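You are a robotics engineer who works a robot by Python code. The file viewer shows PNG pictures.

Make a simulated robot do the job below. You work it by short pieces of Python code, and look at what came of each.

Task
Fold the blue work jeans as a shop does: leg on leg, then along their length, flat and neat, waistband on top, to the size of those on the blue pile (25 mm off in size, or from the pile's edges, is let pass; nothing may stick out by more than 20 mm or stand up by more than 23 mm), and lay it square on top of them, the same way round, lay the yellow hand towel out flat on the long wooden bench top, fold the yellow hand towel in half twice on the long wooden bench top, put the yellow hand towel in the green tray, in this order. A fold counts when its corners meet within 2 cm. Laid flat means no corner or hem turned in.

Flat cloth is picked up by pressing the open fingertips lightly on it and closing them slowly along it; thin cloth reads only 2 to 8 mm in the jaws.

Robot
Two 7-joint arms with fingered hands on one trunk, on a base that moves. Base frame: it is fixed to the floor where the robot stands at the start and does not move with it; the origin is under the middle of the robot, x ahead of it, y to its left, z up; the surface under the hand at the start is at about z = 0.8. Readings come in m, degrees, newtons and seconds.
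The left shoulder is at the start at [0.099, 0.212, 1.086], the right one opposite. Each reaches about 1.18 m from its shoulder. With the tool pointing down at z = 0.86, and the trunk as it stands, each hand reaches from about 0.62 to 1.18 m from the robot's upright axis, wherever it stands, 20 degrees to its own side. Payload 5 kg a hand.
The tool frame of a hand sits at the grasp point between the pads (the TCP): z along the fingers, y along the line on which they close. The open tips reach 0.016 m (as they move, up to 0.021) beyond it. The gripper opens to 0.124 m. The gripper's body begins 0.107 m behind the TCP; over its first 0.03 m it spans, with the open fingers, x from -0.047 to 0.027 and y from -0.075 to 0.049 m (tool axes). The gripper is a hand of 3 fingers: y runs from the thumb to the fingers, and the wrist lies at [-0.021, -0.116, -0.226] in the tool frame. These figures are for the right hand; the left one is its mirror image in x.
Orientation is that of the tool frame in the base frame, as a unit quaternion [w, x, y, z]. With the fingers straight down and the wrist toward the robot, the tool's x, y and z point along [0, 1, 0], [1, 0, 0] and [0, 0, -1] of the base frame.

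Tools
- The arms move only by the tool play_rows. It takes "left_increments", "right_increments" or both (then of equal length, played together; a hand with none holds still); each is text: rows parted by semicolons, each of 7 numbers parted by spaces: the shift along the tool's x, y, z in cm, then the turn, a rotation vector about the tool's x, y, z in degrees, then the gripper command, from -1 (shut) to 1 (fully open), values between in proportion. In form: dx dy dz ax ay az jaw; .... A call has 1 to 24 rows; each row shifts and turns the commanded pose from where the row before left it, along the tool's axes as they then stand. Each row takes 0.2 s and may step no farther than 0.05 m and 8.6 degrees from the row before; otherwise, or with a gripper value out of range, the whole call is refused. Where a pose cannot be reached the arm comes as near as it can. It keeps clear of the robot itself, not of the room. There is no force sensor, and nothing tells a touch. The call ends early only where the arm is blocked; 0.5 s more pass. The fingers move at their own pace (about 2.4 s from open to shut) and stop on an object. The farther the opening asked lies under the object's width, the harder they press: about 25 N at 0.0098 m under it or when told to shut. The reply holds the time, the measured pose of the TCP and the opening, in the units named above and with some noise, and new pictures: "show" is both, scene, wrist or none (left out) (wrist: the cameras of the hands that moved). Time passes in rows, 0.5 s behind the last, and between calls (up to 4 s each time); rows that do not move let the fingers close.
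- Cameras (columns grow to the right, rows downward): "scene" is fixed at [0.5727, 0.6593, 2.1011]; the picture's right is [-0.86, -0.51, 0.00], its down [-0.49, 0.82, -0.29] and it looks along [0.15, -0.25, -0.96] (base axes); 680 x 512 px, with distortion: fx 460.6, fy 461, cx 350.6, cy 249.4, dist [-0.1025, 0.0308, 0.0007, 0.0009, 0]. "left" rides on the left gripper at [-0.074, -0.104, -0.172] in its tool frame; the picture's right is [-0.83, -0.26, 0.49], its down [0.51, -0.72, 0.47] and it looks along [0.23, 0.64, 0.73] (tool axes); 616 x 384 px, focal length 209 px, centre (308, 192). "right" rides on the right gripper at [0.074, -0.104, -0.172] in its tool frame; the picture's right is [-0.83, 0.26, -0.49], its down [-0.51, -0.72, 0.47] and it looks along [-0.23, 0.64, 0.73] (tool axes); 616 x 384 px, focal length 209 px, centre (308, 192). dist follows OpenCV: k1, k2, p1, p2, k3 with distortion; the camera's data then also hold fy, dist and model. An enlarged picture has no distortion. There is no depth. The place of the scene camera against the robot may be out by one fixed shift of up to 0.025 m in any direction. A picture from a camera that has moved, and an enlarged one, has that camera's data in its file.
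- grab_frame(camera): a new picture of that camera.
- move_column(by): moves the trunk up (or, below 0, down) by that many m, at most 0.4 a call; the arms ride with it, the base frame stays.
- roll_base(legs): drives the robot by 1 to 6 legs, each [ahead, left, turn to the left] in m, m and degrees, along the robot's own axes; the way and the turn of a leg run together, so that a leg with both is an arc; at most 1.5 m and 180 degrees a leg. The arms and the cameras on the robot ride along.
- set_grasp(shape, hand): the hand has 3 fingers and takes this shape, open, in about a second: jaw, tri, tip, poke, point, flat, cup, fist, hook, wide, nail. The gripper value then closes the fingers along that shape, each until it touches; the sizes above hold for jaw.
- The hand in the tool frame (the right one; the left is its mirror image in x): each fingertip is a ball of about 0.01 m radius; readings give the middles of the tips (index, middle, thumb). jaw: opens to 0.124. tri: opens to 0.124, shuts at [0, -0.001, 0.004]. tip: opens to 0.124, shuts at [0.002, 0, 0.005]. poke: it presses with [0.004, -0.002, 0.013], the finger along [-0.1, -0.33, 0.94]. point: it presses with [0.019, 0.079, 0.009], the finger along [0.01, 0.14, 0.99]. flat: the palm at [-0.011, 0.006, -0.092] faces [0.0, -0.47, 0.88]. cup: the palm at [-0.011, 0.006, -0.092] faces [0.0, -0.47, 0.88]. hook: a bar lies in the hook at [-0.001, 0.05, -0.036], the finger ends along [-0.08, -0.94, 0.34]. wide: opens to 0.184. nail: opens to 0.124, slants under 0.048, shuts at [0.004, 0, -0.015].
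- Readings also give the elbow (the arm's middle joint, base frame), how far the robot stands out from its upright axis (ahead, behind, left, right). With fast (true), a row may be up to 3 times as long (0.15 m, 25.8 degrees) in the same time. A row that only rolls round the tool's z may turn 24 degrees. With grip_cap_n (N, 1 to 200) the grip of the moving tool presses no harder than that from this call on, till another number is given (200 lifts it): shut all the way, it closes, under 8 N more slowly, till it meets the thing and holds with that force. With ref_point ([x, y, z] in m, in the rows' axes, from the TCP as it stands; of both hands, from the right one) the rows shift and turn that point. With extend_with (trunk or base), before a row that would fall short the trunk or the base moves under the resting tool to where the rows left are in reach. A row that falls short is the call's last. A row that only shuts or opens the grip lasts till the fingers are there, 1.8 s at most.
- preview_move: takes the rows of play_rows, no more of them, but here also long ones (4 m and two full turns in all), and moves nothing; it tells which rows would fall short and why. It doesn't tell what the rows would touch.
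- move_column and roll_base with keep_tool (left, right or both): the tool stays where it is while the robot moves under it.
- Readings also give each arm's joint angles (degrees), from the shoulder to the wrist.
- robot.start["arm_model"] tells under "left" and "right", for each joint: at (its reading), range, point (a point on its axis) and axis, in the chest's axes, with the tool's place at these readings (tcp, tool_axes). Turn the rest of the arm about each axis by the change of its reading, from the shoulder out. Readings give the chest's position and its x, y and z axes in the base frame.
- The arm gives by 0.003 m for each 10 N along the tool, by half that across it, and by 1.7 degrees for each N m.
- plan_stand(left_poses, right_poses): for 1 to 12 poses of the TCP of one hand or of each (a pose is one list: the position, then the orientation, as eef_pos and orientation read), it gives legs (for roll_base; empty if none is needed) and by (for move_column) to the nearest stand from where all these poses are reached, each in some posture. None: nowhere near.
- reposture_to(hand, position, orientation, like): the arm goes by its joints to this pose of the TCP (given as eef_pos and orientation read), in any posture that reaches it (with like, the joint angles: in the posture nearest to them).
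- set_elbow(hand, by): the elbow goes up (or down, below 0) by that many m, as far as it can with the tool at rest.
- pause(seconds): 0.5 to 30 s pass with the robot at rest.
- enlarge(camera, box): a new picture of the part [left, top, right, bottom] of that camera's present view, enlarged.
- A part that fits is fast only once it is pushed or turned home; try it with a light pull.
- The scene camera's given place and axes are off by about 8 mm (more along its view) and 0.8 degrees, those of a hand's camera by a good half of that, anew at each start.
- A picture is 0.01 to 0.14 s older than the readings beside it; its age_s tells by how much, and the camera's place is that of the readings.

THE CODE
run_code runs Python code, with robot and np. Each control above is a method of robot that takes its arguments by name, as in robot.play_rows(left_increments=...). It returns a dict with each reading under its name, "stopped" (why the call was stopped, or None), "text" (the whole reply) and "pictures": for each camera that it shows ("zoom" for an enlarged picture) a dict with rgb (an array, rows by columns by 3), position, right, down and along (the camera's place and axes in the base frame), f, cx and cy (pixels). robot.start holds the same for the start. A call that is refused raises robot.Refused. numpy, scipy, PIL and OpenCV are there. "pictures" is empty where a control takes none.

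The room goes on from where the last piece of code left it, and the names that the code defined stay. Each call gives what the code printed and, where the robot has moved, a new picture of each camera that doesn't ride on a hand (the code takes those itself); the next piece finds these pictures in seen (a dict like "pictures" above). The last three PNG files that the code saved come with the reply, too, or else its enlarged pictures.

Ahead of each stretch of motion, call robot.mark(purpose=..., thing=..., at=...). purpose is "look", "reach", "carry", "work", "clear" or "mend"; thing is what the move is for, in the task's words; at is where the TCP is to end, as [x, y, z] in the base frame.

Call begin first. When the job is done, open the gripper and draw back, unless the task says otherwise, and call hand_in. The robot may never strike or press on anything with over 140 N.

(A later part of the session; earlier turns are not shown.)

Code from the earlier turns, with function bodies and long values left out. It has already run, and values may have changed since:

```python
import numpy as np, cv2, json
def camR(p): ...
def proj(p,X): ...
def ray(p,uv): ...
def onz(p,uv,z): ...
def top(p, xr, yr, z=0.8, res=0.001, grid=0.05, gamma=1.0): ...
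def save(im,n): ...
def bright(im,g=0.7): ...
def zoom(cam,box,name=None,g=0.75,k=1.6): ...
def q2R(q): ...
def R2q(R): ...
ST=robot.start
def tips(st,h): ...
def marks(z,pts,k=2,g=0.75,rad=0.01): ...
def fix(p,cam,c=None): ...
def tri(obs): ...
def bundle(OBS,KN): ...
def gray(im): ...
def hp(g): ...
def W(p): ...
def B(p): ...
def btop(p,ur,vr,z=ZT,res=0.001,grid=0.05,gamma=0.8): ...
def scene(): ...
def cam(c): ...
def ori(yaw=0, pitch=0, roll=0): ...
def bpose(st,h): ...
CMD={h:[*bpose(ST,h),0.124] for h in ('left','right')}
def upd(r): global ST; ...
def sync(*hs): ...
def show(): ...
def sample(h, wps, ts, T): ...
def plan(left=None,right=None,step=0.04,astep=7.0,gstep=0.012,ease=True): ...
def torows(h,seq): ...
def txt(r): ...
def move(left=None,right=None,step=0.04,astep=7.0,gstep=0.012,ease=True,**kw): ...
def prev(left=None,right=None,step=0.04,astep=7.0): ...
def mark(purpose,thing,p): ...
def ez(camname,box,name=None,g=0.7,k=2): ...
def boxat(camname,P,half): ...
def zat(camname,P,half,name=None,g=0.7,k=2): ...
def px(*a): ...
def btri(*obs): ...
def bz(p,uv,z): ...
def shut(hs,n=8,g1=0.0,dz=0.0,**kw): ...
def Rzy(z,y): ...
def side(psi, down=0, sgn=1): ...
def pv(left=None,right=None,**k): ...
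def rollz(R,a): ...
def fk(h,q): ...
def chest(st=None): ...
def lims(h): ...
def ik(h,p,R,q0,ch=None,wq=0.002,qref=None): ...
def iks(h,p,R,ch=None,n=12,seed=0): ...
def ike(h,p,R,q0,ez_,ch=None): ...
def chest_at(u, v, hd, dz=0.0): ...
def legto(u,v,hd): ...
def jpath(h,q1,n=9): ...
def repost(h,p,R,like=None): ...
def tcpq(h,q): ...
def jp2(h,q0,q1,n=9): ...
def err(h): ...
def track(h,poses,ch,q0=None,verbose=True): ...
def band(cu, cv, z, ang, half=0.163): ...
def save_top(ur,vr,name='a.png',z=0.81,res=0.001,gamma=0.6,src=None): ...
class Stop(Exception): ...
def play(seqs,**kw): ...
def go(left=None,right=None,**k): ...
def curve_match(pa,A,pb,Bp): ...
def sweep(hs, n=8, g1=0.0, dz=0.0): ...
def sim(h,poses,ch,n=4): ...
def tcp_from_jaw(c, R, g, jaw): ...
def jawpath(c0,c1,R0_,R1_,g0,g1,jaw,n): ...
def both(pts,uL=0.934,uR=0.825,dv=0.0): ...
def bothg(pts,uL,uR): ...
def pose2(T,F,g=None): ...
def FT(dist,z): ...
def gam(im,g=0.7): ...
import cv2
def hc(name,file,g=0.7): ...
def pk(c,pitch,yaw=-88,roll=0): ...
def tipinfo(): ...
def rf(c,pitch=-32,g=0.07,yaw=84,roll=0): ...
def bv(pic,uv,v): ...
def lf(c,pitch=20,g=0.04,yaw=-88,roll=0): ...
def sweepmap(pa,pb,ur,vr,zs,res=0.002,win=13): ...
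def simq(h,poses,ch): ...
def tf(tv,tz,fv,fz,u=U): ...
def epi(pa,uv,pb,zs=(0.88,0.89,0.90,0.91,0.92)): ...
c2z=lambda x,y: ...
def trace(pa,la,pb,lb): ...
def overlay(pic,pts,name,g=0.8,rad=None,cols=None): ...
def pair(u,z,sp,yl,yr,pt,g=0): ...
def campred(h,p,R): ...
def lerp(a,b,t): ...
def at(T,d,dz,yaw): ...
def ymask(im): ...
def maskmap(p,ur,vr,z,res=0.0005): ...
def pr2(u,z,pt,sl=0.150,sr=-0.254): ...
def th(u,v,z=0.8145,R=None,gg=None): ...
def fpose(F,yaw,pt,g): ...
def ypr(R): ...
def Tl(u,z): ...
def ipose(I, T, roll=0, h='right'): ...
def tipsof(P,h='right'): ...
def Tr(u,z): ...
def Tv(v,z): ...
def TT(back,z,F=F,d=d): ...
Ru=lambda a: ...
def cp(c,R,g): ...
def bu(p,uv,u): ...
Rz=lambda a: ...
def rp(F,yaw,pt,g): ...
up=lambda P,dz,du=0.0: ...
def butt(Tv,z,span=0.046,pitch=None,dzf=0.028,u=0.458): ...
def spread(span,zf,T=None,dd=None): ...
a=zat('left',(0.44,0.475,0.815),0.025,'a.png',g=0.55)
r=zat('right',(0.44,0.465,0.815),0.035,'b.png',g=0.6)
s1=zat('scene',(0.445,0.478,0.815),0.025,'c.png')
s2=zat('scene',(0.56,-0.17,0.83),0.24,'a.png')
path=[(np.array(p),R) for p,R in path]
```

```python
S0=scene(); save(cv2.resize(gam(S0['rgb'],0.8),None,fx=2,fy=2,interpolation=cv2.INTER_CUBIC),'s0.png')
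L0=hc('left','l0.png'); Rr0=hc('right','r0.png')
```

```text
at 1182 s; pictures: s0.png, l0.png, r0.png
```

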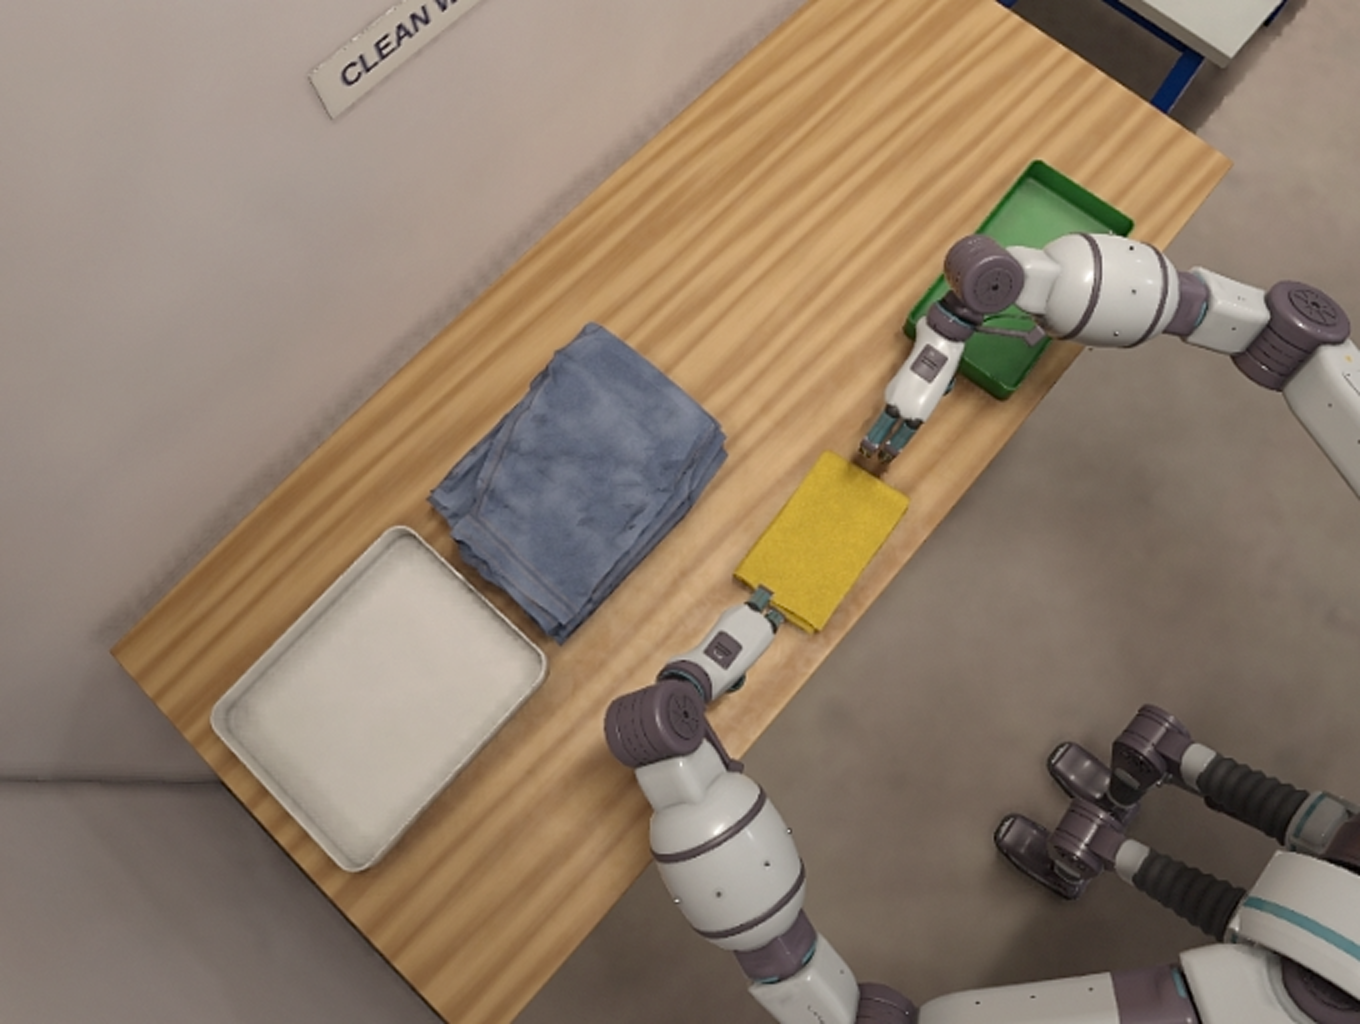

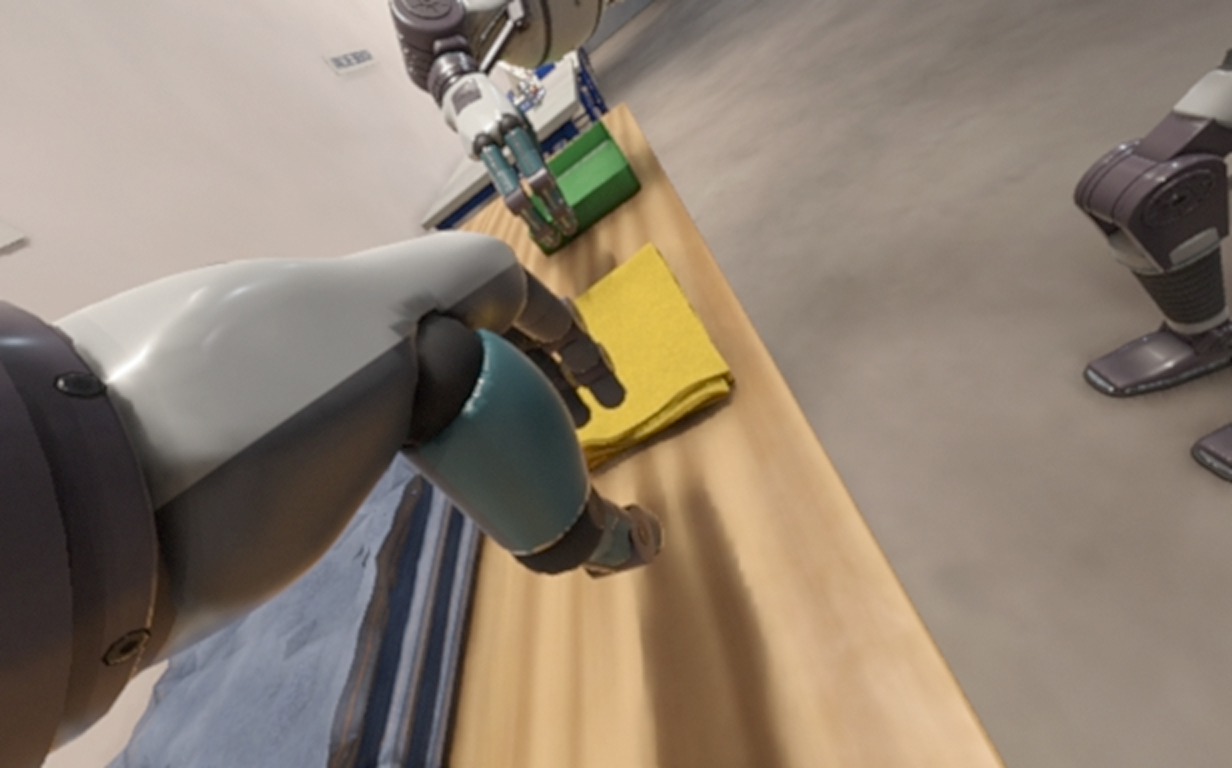

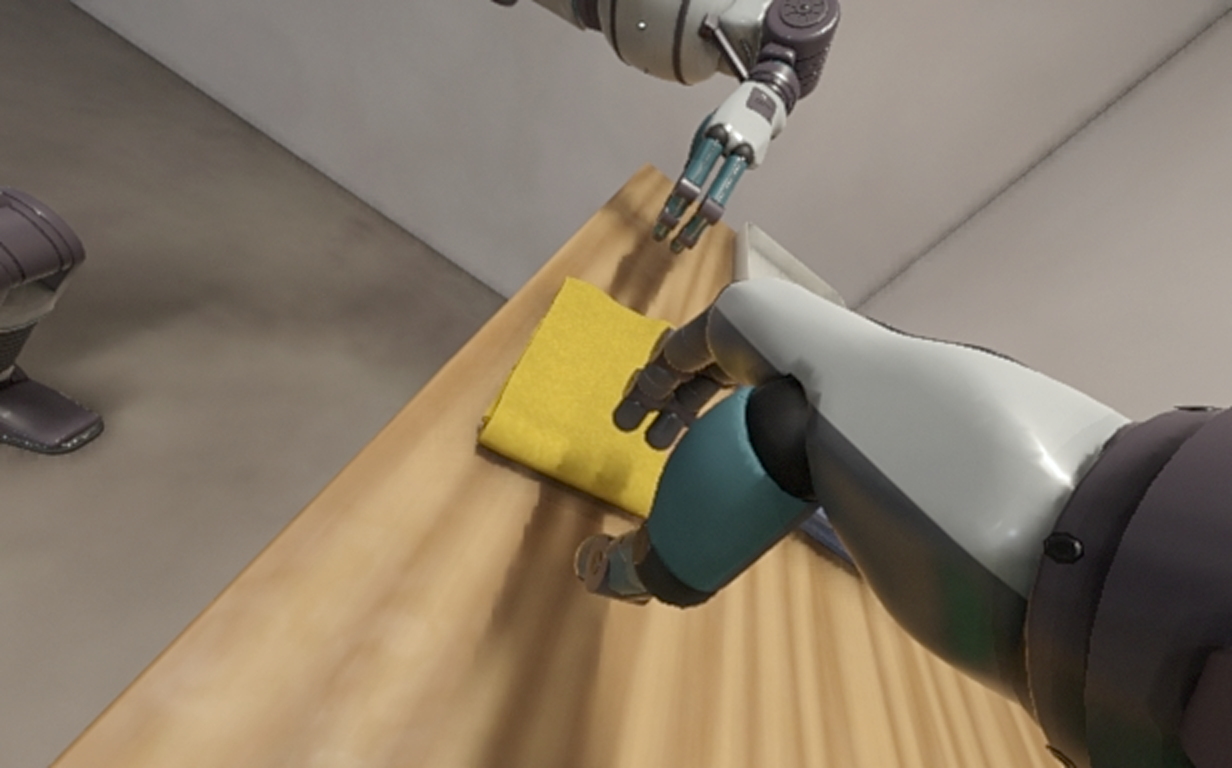

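```python
yawg=97.0
d=np.array([np.cos(np.radians(yawg)),np.sin(np.radians(yawg)),0])
apex=np.array([0.524,0.2425,0])
F=apex+0.042*d; F[2]=0.826
mark('reach','yellow hand towel',F-0.03*d)
r=upd(robot.roll_base(legs=[legto(-0.2475,0.15,0.6)],keep_tool='right')); sync(); show()
P0=pose2(TT(0.076,0.8135,F,d),F)
print(P0[0],ypr(P0[1]),P0[2],tipsof(P0))
go(right=[up(P0,0.03),up(P0,0.012)],step=0.02)
show(); print([B(t).round(4) for t in tips(ST,'right')])
L0=hc('left','l0.png'); Z0=zat('right',[0.524,0.255,0.815],0.085,'r0.png'); Z1=zat('left',[0.524,0.265,0.815],0.1,'l1.png')
```

```text
left p [0.5006 0.4494 0.8991] err [0. 0. 0.] ang 0.0 open 0.059 q [80.3, 49.8, -34.9, 86.3, 104.0, -85.1, -60.3] elb [0.09 0.71 0.98]
right p [0.5372 0.2044 0.8986] err [0. 0. 0.] ang 0.0 open 0.0604 q [100.5, 27.4, -66.0, 81.3, 103.8, -67.3, -49.4] elb [ 0.25 -0.25  1.04]
base [-0.2475  0.1477] 0.5 trunk [-0.37, 0.193] t 1185.2 stopped None
[0.5236 0.2457 0.8237] (np.float64(97.0), np.float64(10.8), array([-0.99, -0.12,  0.  ])) 0.05637086014773261 [array([0.511 , 0.2824, 0.8258]), array([0.5348, 0.2858, 0.8259]), array([0.5282, 0.2086, 0.8135])]
left p [0.5007 0.4489 0.8992] err [ 0.1 -0.5  0.1] ang 0.1 open 0.059 q [80.3, 49.8, -34.9, 86.3, 104.0, -85.1, -60.3] elb [0.1  0.71 0.99]
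right p [0.5226 0.2451 0.8353] err [-1.  -0.7 -0.4] ang 0.3 open 0.0576 q [96.7, 23.5, -67.6, 78.6, 102.6, -65.1, -54.0] elb [ 0.25 -0.23  1.  ]
base [-0.2474  0.1476] 0.5 trunk [-0.37, 0.193] t 1187.0 stopped None
[array([0.5103, 0.2817, 0.8371]), array([0.5328, 0.2849, 0.8373]), array([0.5274, 0.2075, 0.8238])]
at 1187 s; pictures: scene, l0.png, r0.png, l1.png
```

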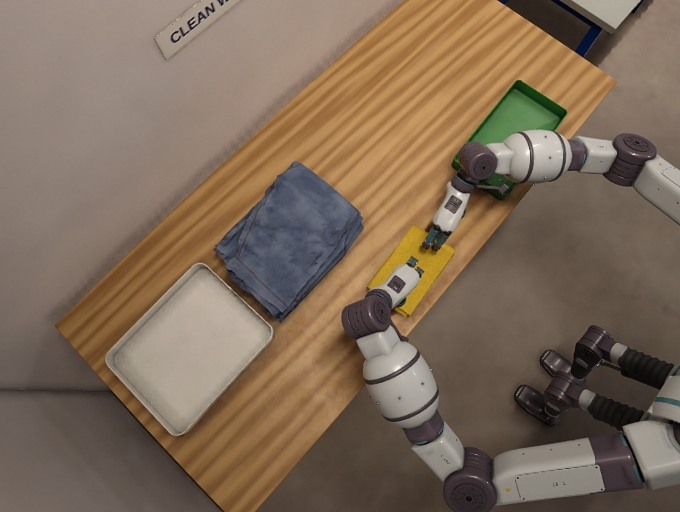

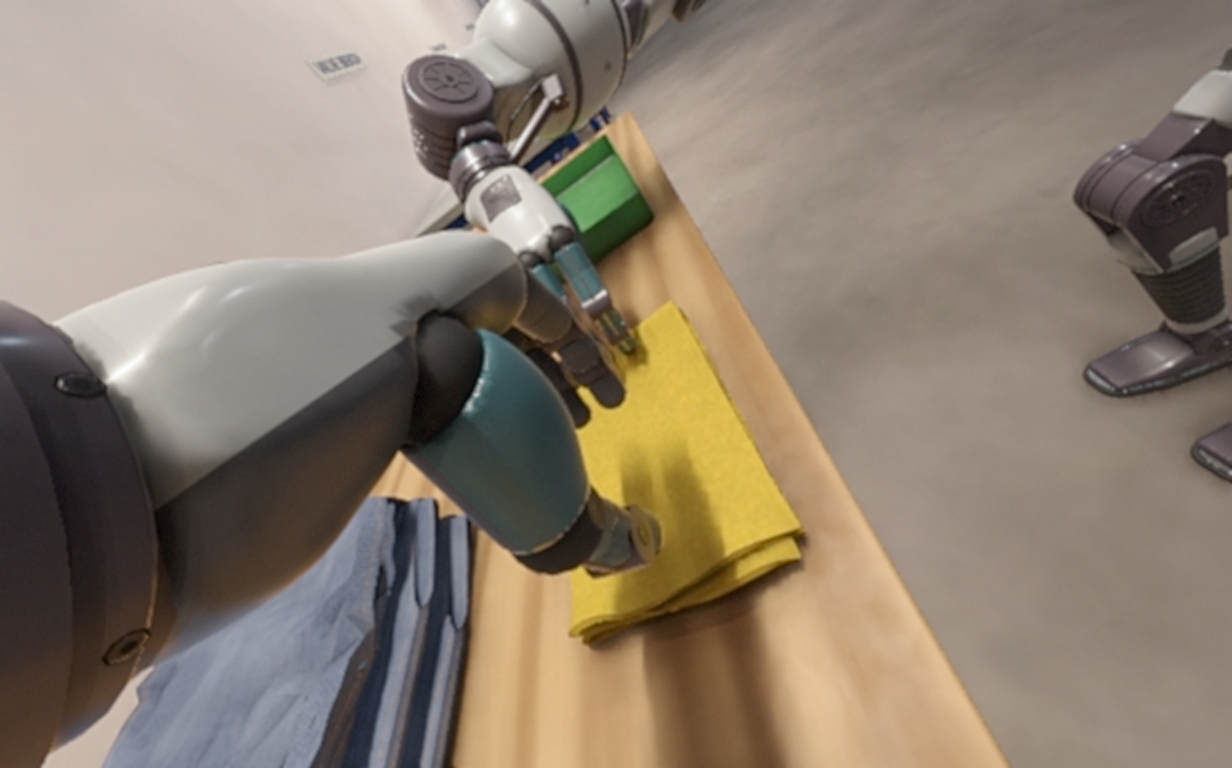

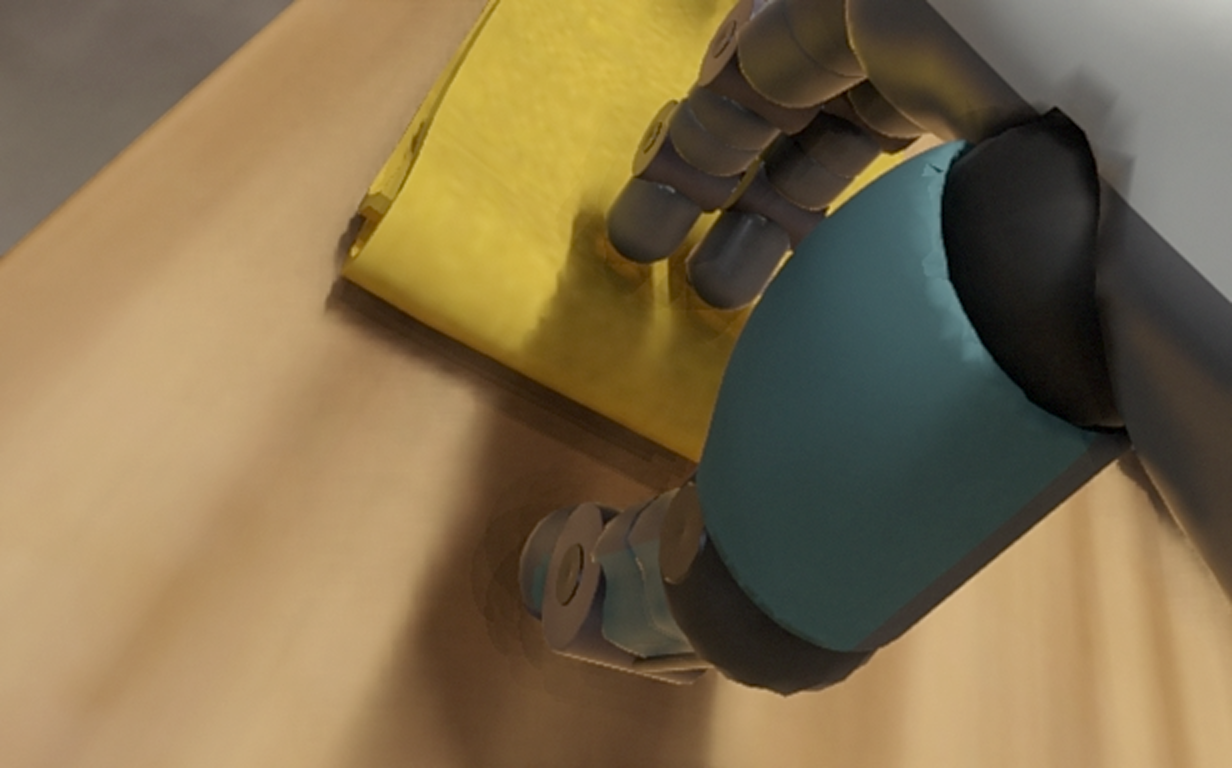

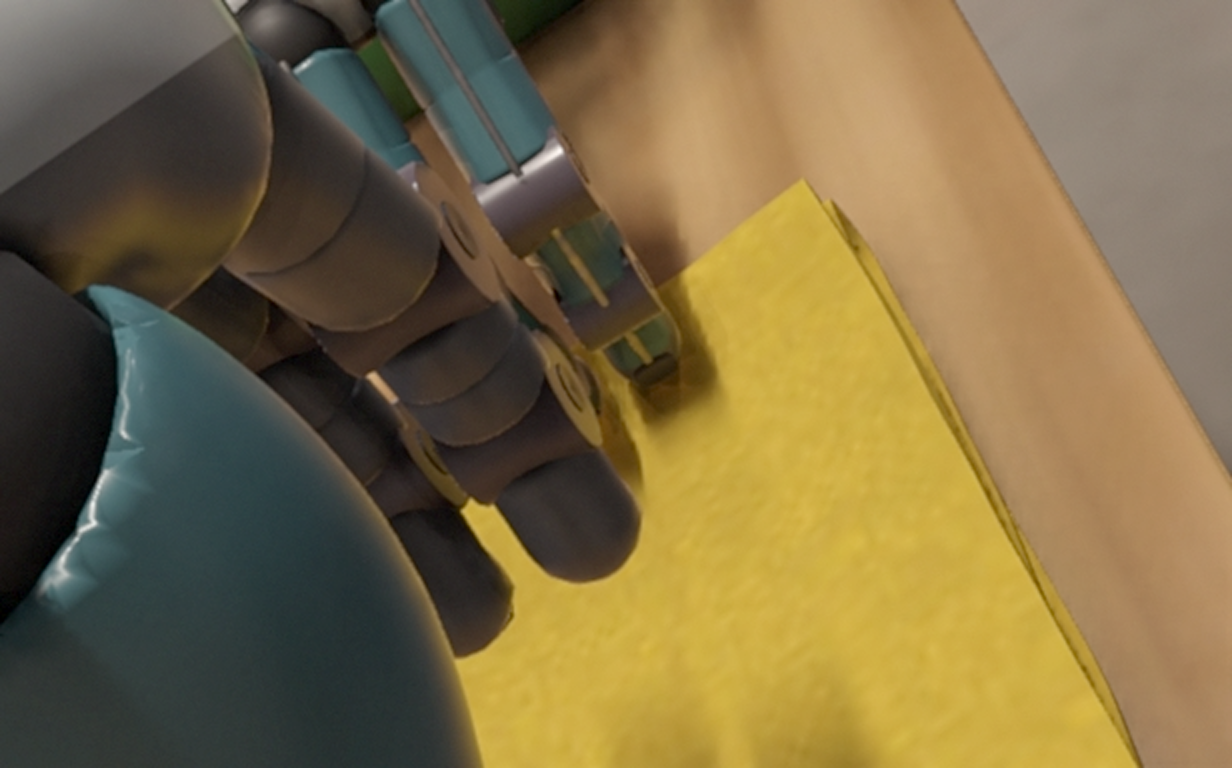

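```python
for uv in [(345,272),(520,372),(695,458)]: print(bz(Z0,uv,0.812).round(4))
F=np.array([0.520,0.2845,0.826])
go(right=[pose2(TT(0.074,0.8135,F,d),F)],step=0.006)
go(right=[pose2(TT(0.056,0.8125,F,d),F),pose2(TT(0.046,0.8125,F,d),F)],step=0.003,gstep=0.004,astep=2)
show(); print([B(t).round(4) for t in tips(ST,'right')])
Z0=zat('right',[0.515,0.255,0.815],0.075,'r0.png'); L0=hc('left','l0.png')
```

```text
[0.4605 0.2415 0.812 ]
[0.503  0.2454 0.812 ]
[0.5481 0.253  0.812 ]
left p [0.5005 0.4488 0.8994] err [-0.1 -0.5  0.3] ang 0.1 open 0.059 q [80.3, 49.8, -34.9, 86.3, 104.0, -85.1, -60.3] elb [0.1  0.71 0.99]
right p [0.5219 0.2608 0.823 ] err [-1.1  0.4 -0. ] ang 0.4 open 0.025 q [92.1, 22.6, -63.5, 76.8, 106.5, -62.7, -59.8] elb [ 0.24 -0.22  0.97]
base [-0.2475  0.1476] 0.5 trunk [-0.37, 0.193] t 1190.5 stopped None
[array([0.5113, 0.2765, 0.8256]), array([0.5338, 0.2838, 0.8275]), array([0.5222, 0.2508, 0.8191])]
at 1191 s; pictures: scene, r0.png, l0.png
```

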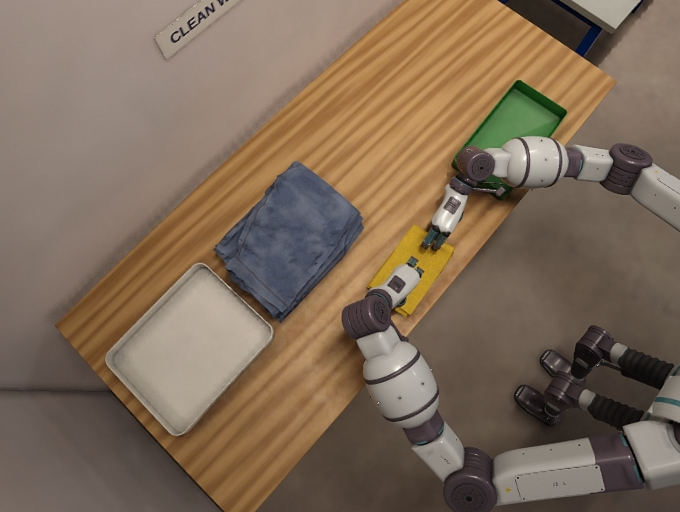

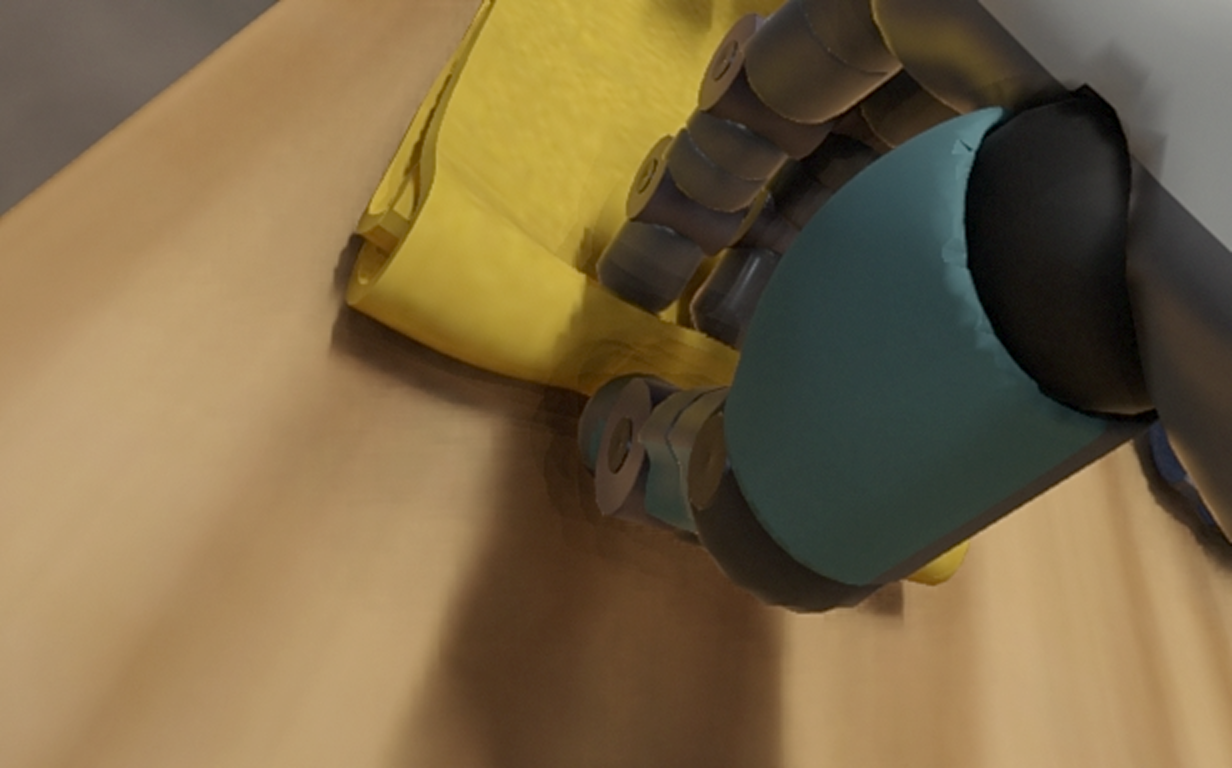

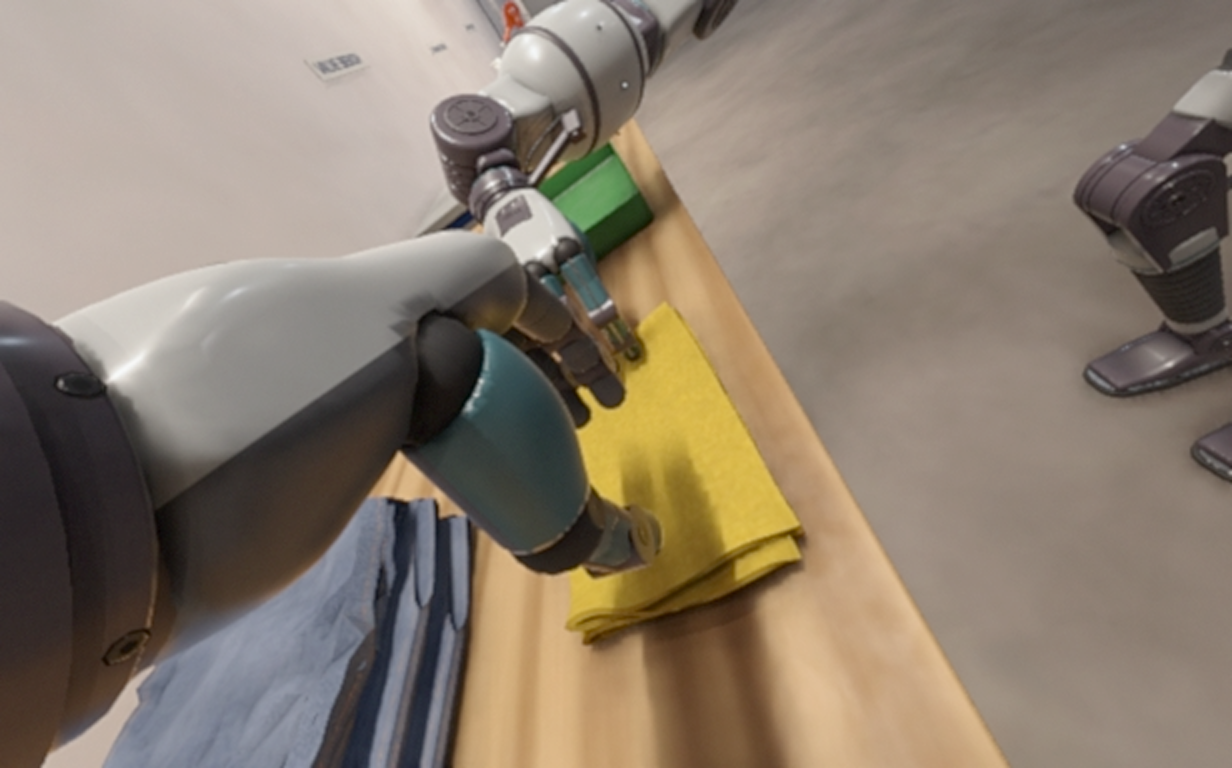

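```python
p,R,g=CMD['right']; y=R[:,1]
seq=[(p+y*0.004*(i+1)/3,R,g*(1-(i+1)/3)) for i in range(3)]; seq+= [seq[-1]]*2
play({'right':seq})
show(); print([B(t).round(4) for t in tips(ST,'right')])
Z0=zat('right',[0.505,0.258,0.818],0.075,'r0.png')
mark('carry','yellow hand towel',[0.565,-0.26,0.828])
p,R,g=CMD['right']
go(right=[(p+np.array([0.002,-0.012,0.012]),R,0),(p+np.array([0.005,-0.035,0.034]),R,0)],step=0.01)
show(); print([B(t).round(4) for t in tips(ST,'right')])
Z1=zat('right',CMD['right'][0]+[-0.02,0.01,-0.01],0.085,'r1.png'); L0=hc('left','l0.png')
```

```text
left p [0.5008 0.4489 0.8994] err [ 0.2 -0.5  0.3] ang 0.1 open 0.059 q [80.3, 49.8, -34.9, 86.3, 104.0, -85.1, -60.3] elb [0.1  0.71 0.99]
right p [0.5212 0.2629 0.8264] err [-1.3 -1.3  2.1] ang 0.4 open 0.0135 q [92.2, 22.5, -63.5, 77.0, 106.3, -62.6, -59.4] elb [ 0.24 -0.22  0.97]
base [-0.2475  0.1476] 0.5 trunk [-0.37, 0.193] t 1192.4 stopped None
[array([0.5111, 0.2767, 0.8276]), array([0.5342, 0.2812, 0.829 ]), array([0.5213, 0.2537, 0.8208])]
left p [0.5008 0.449  0.8992] err [ 0.3 -0.4  0.1] ang 0.0 open 0.059 q [80.2, 49.8, -34.9, 86.3, 104.0, -85.1, -60.4] elb [0.1  0.71 0.99]
right p [0.5255 0.2296 0.858 ] err [-2.   0.5 -0.3] ang 0.3 open 0.0133 q [93.9, 25.6, -62.5, 78.8, 108.4, -65.0, -58.8] elb [ 0.24 -0.24  0.98]
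base [-0.2475  0.1476] 0.5 trunk [-0.37, 0.193] t 1194.0 stopped None
[array([0.5161, 0.2427, 0.8586]), array([0.5398, 0.2475, 0.8596]), array([0.5256, 0.2204, 0.8524])]
at 1194 s; pictures: scene, r0.png, r1.png, l0.png
```

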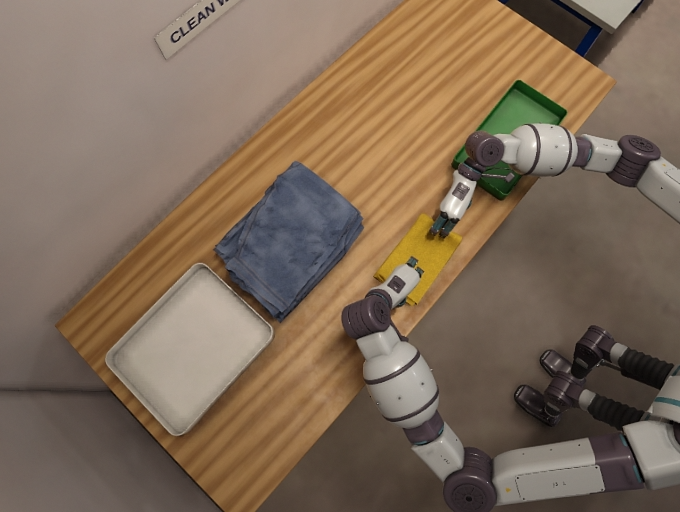

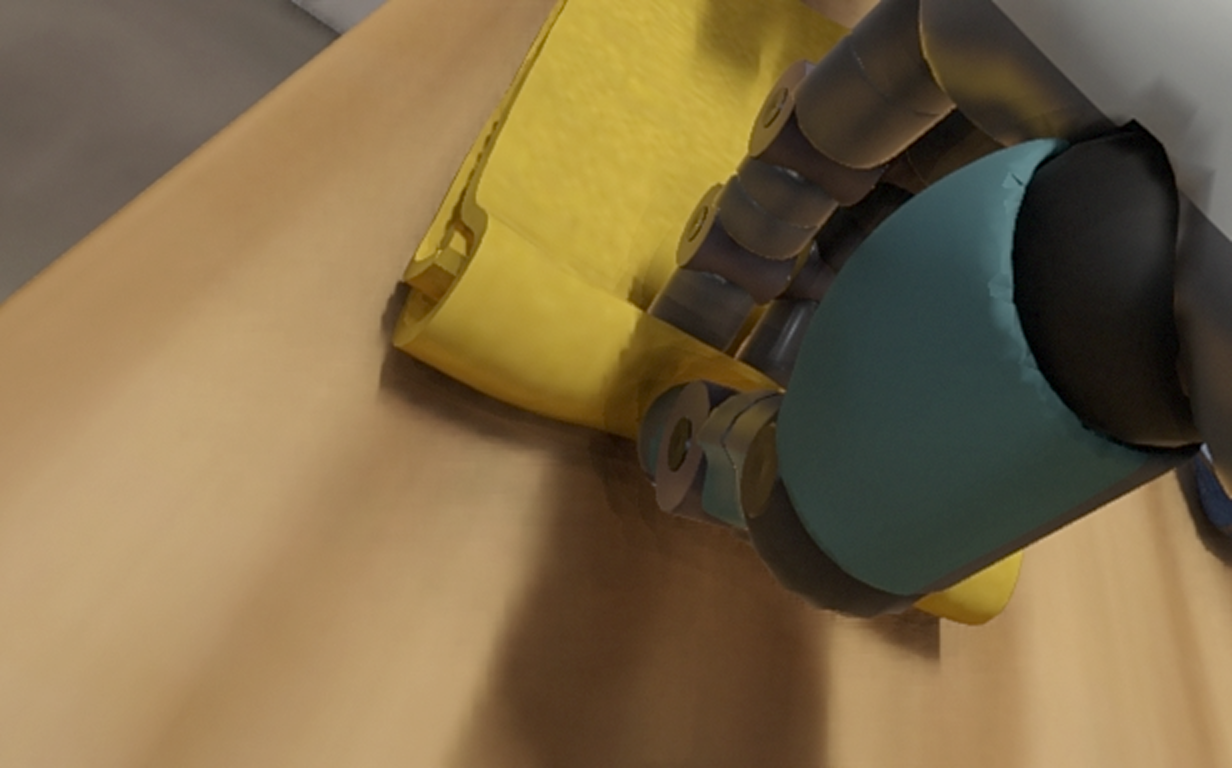

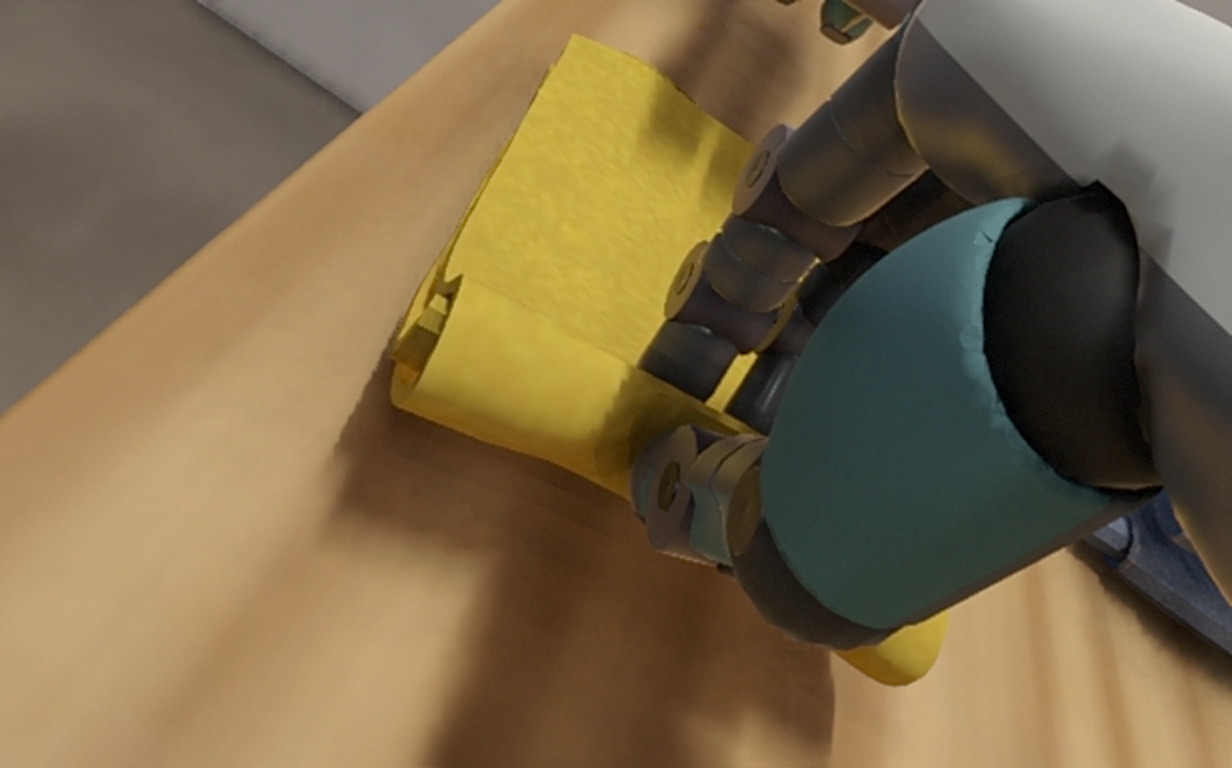

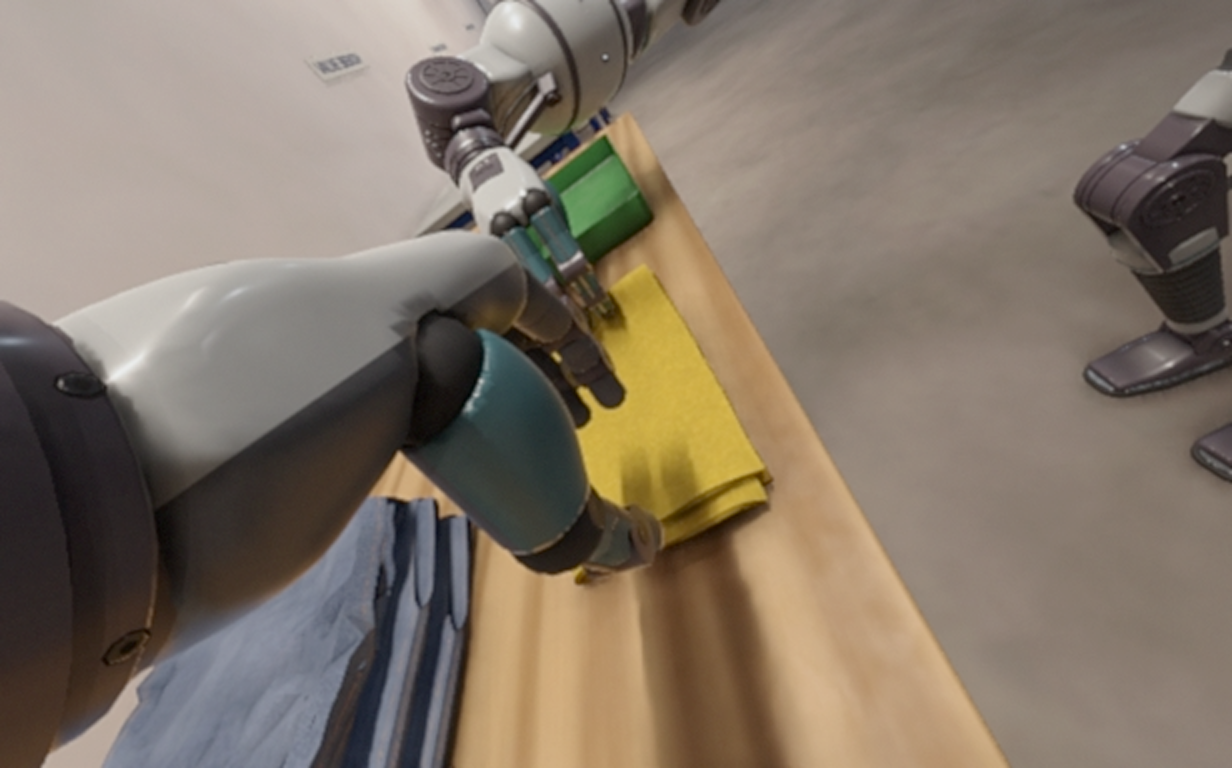

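```python
pt=ypr(CMD['right'][1])[1]; print(pt)
go(right=[([0.532,0.14,0.892],ori(95.5,pt),0),([0.539,0.03,0.903],ori(94,pt),0),([0.545,-0.07,0.893],ori(93.5,pt),0)],step=0.02)
show(); print([B(t).round(4) for t in tips(ST,'right')])
Rr=hc('right','r0.png'); Z0=zat('left',[0.545,0.06,0.85],0.2,'l0.png'); S=zat('scene',[0.55,-0.05,0.85],0.33,'s0.png')
```

```text
18.6
left p [0.5009 0.4491 0.8992] err [ 0.4 -0.2  0.1] ang 0.1 open 0.059 q [80.3, 49.8, -34.9, 86.3, 104.0, -85.1, -60.3] elb [0.09 0.72 0.98]
right p [ 0.5448 -0.0704  0.8922] err [-0.2 -0.4 -0.8] ang 0.2 open 0.0119 q [92.2, 45.9, -53.9, 75.7, 119.6, -79.5, -72.3] elb [ 0.16 -0.39  1.02]
base [-0.2474  0.1476] 0.5 trunk [-0.37, 0.193] t 1197.9 stopped None
[array([ 0.5346, -0.0551,  0.8937]), array([ 0.5592, -0.0542,  0.8937]), array([ 0.5444, -0.0796,  0.8866])]
at 1198 s; pictures: scene, r0.png, l0.png, s0.png
```

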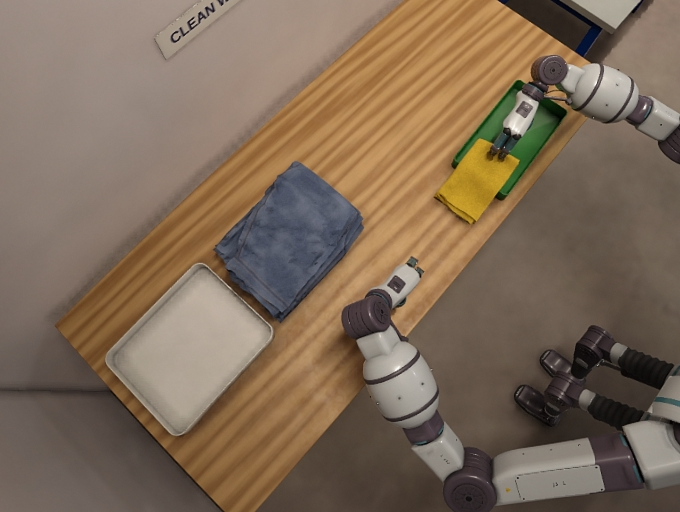

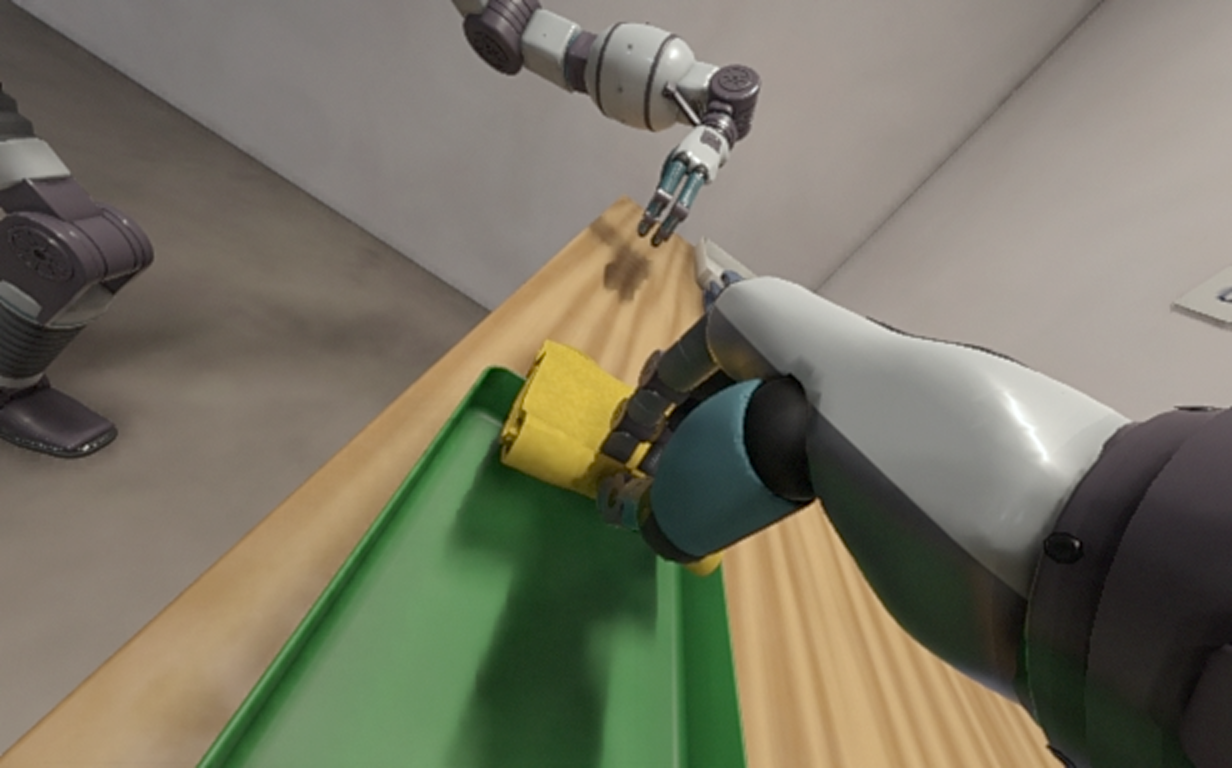

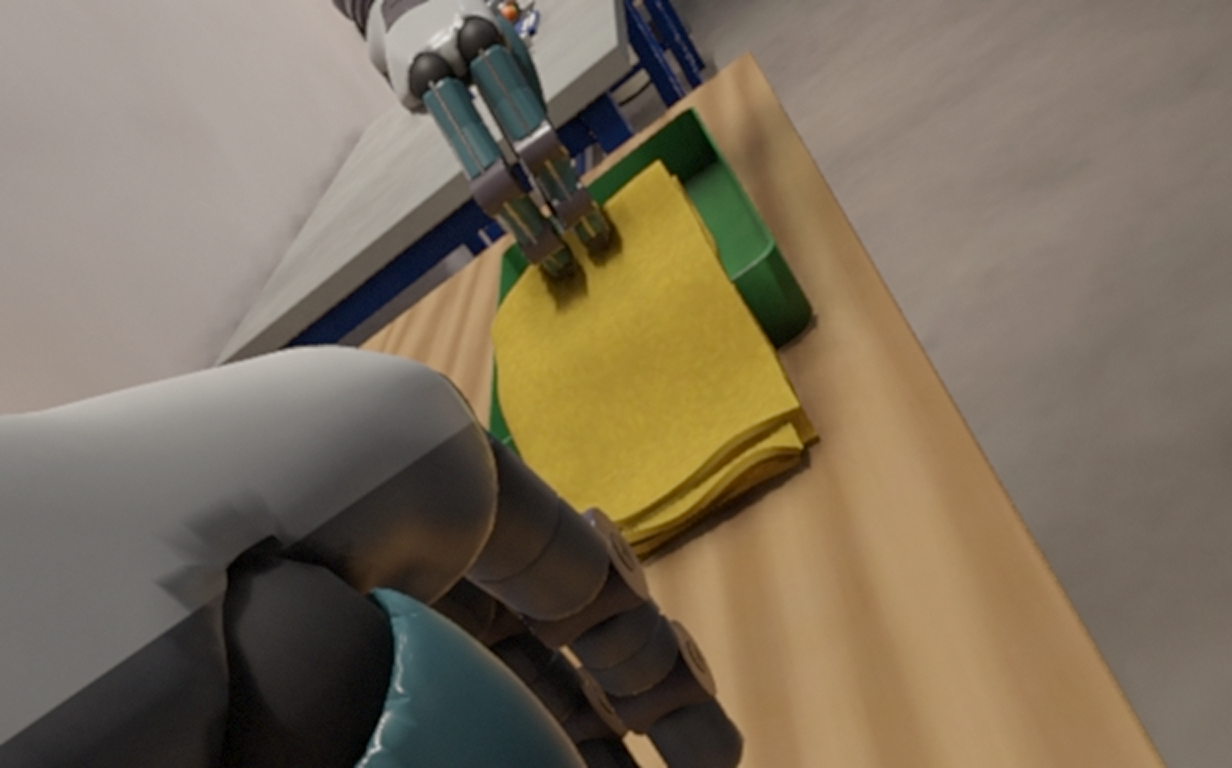

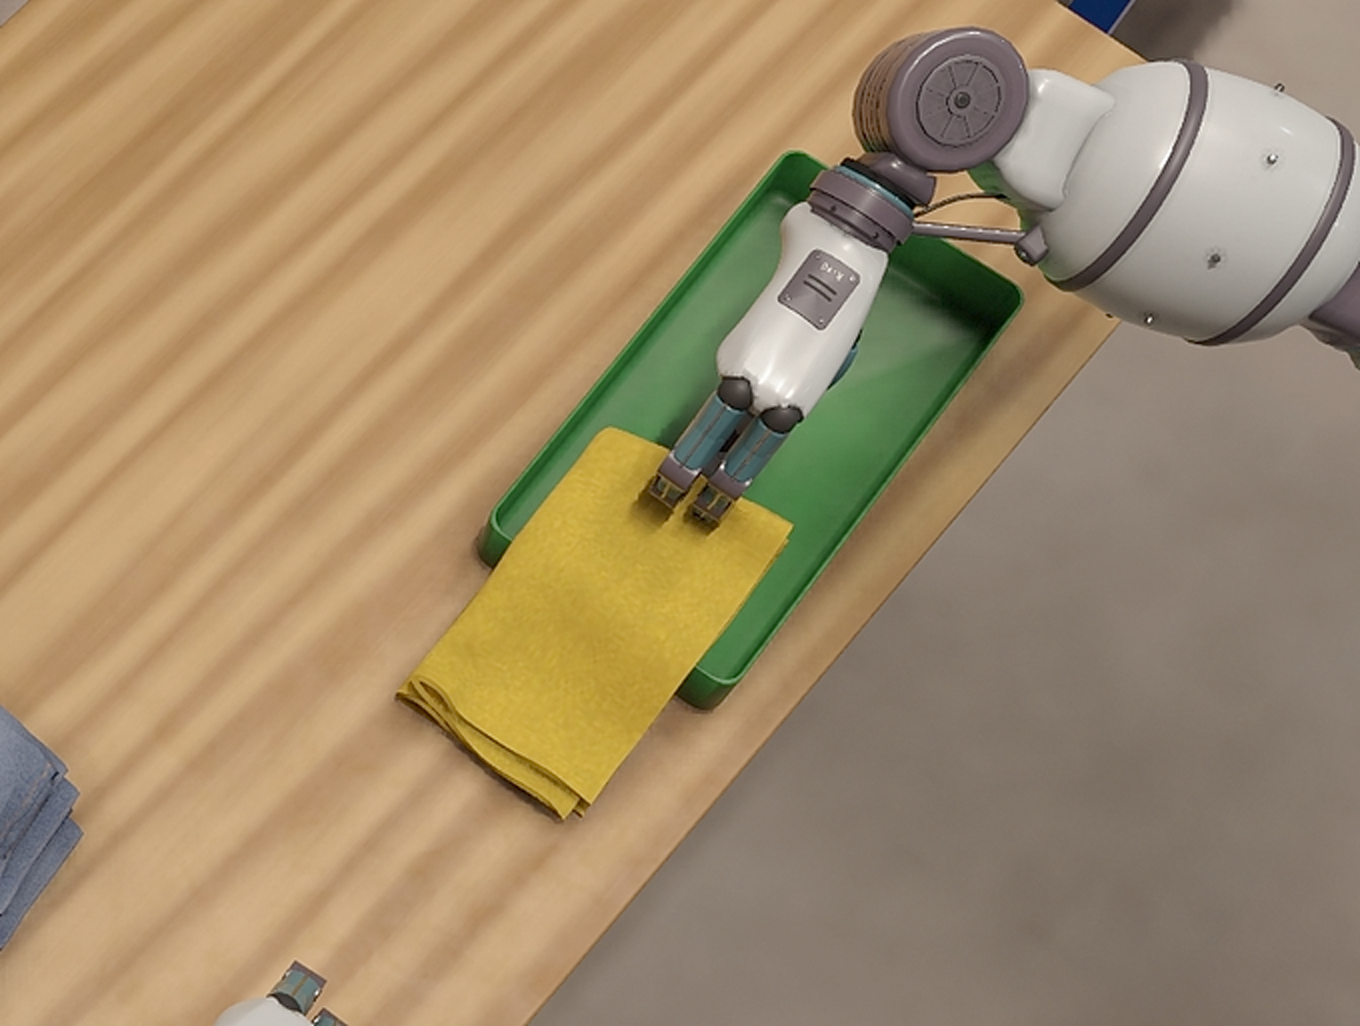

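```python
for uv in [(487,520),(793,148),(1025,293),(733,688)]: print(bz(S,uv,0.855).round(4))
go(right=[([0.547,-0.15,0.875],ori(93,pt),0),([0.550,-0.22,0.852],ori(92.5,pt),0),([0.551,-0.255,0.838],ori(92.5,pt),0)],step=0.016)
show(); print([B(t).round(4) for t in tips(ST,'right')])
Rr=hc('right','r0.png'); Z0=zat('left',[0.545,-0.1,0.85],0.2,'l0.png'); S=zat('scene',[0.55,-0.15,0.83],0.25,'s0.png')
```

```text
[0.6434 0.0247 0.855 ]
[ 0.6632 -0.3551  0.855 ]
[ 0.4728 -0.3656  0.855 ]
[0.4482 0.0138 0.855 ]
left p [0.5008 0.449  0.8992] err [ 0.3 -0.4  0.1] ang 0.1 open 0.059 q [80.3, 49.8, -34.9, 86.3, 104.0, -85.1, -60.3] elb [0.09 0.72 0.98]
right p [ 0.5511 -0.2544  0.837 ] err [ 0.1  0.6 -1. ] ang 0.4 open 0.0076 q [91.1, 49.3, -52.3, 55.9, 122.3, -91.6, -90.9] elb [ 0.14 -0.41  1.03]
base [-0.2475  0.1476] 0.5 trunk [-0.37, 0.193] t 1201.4 stopped None
[array([ 0.5422, -0.2409,  0.8372]), array([ 0.5664, -0.2385,  0.838 ]), array([ 0.5512, -0.2637,  0.832 ])]
at 1201 s; pictures: scene, r0.png, l0.png, s0.png
```

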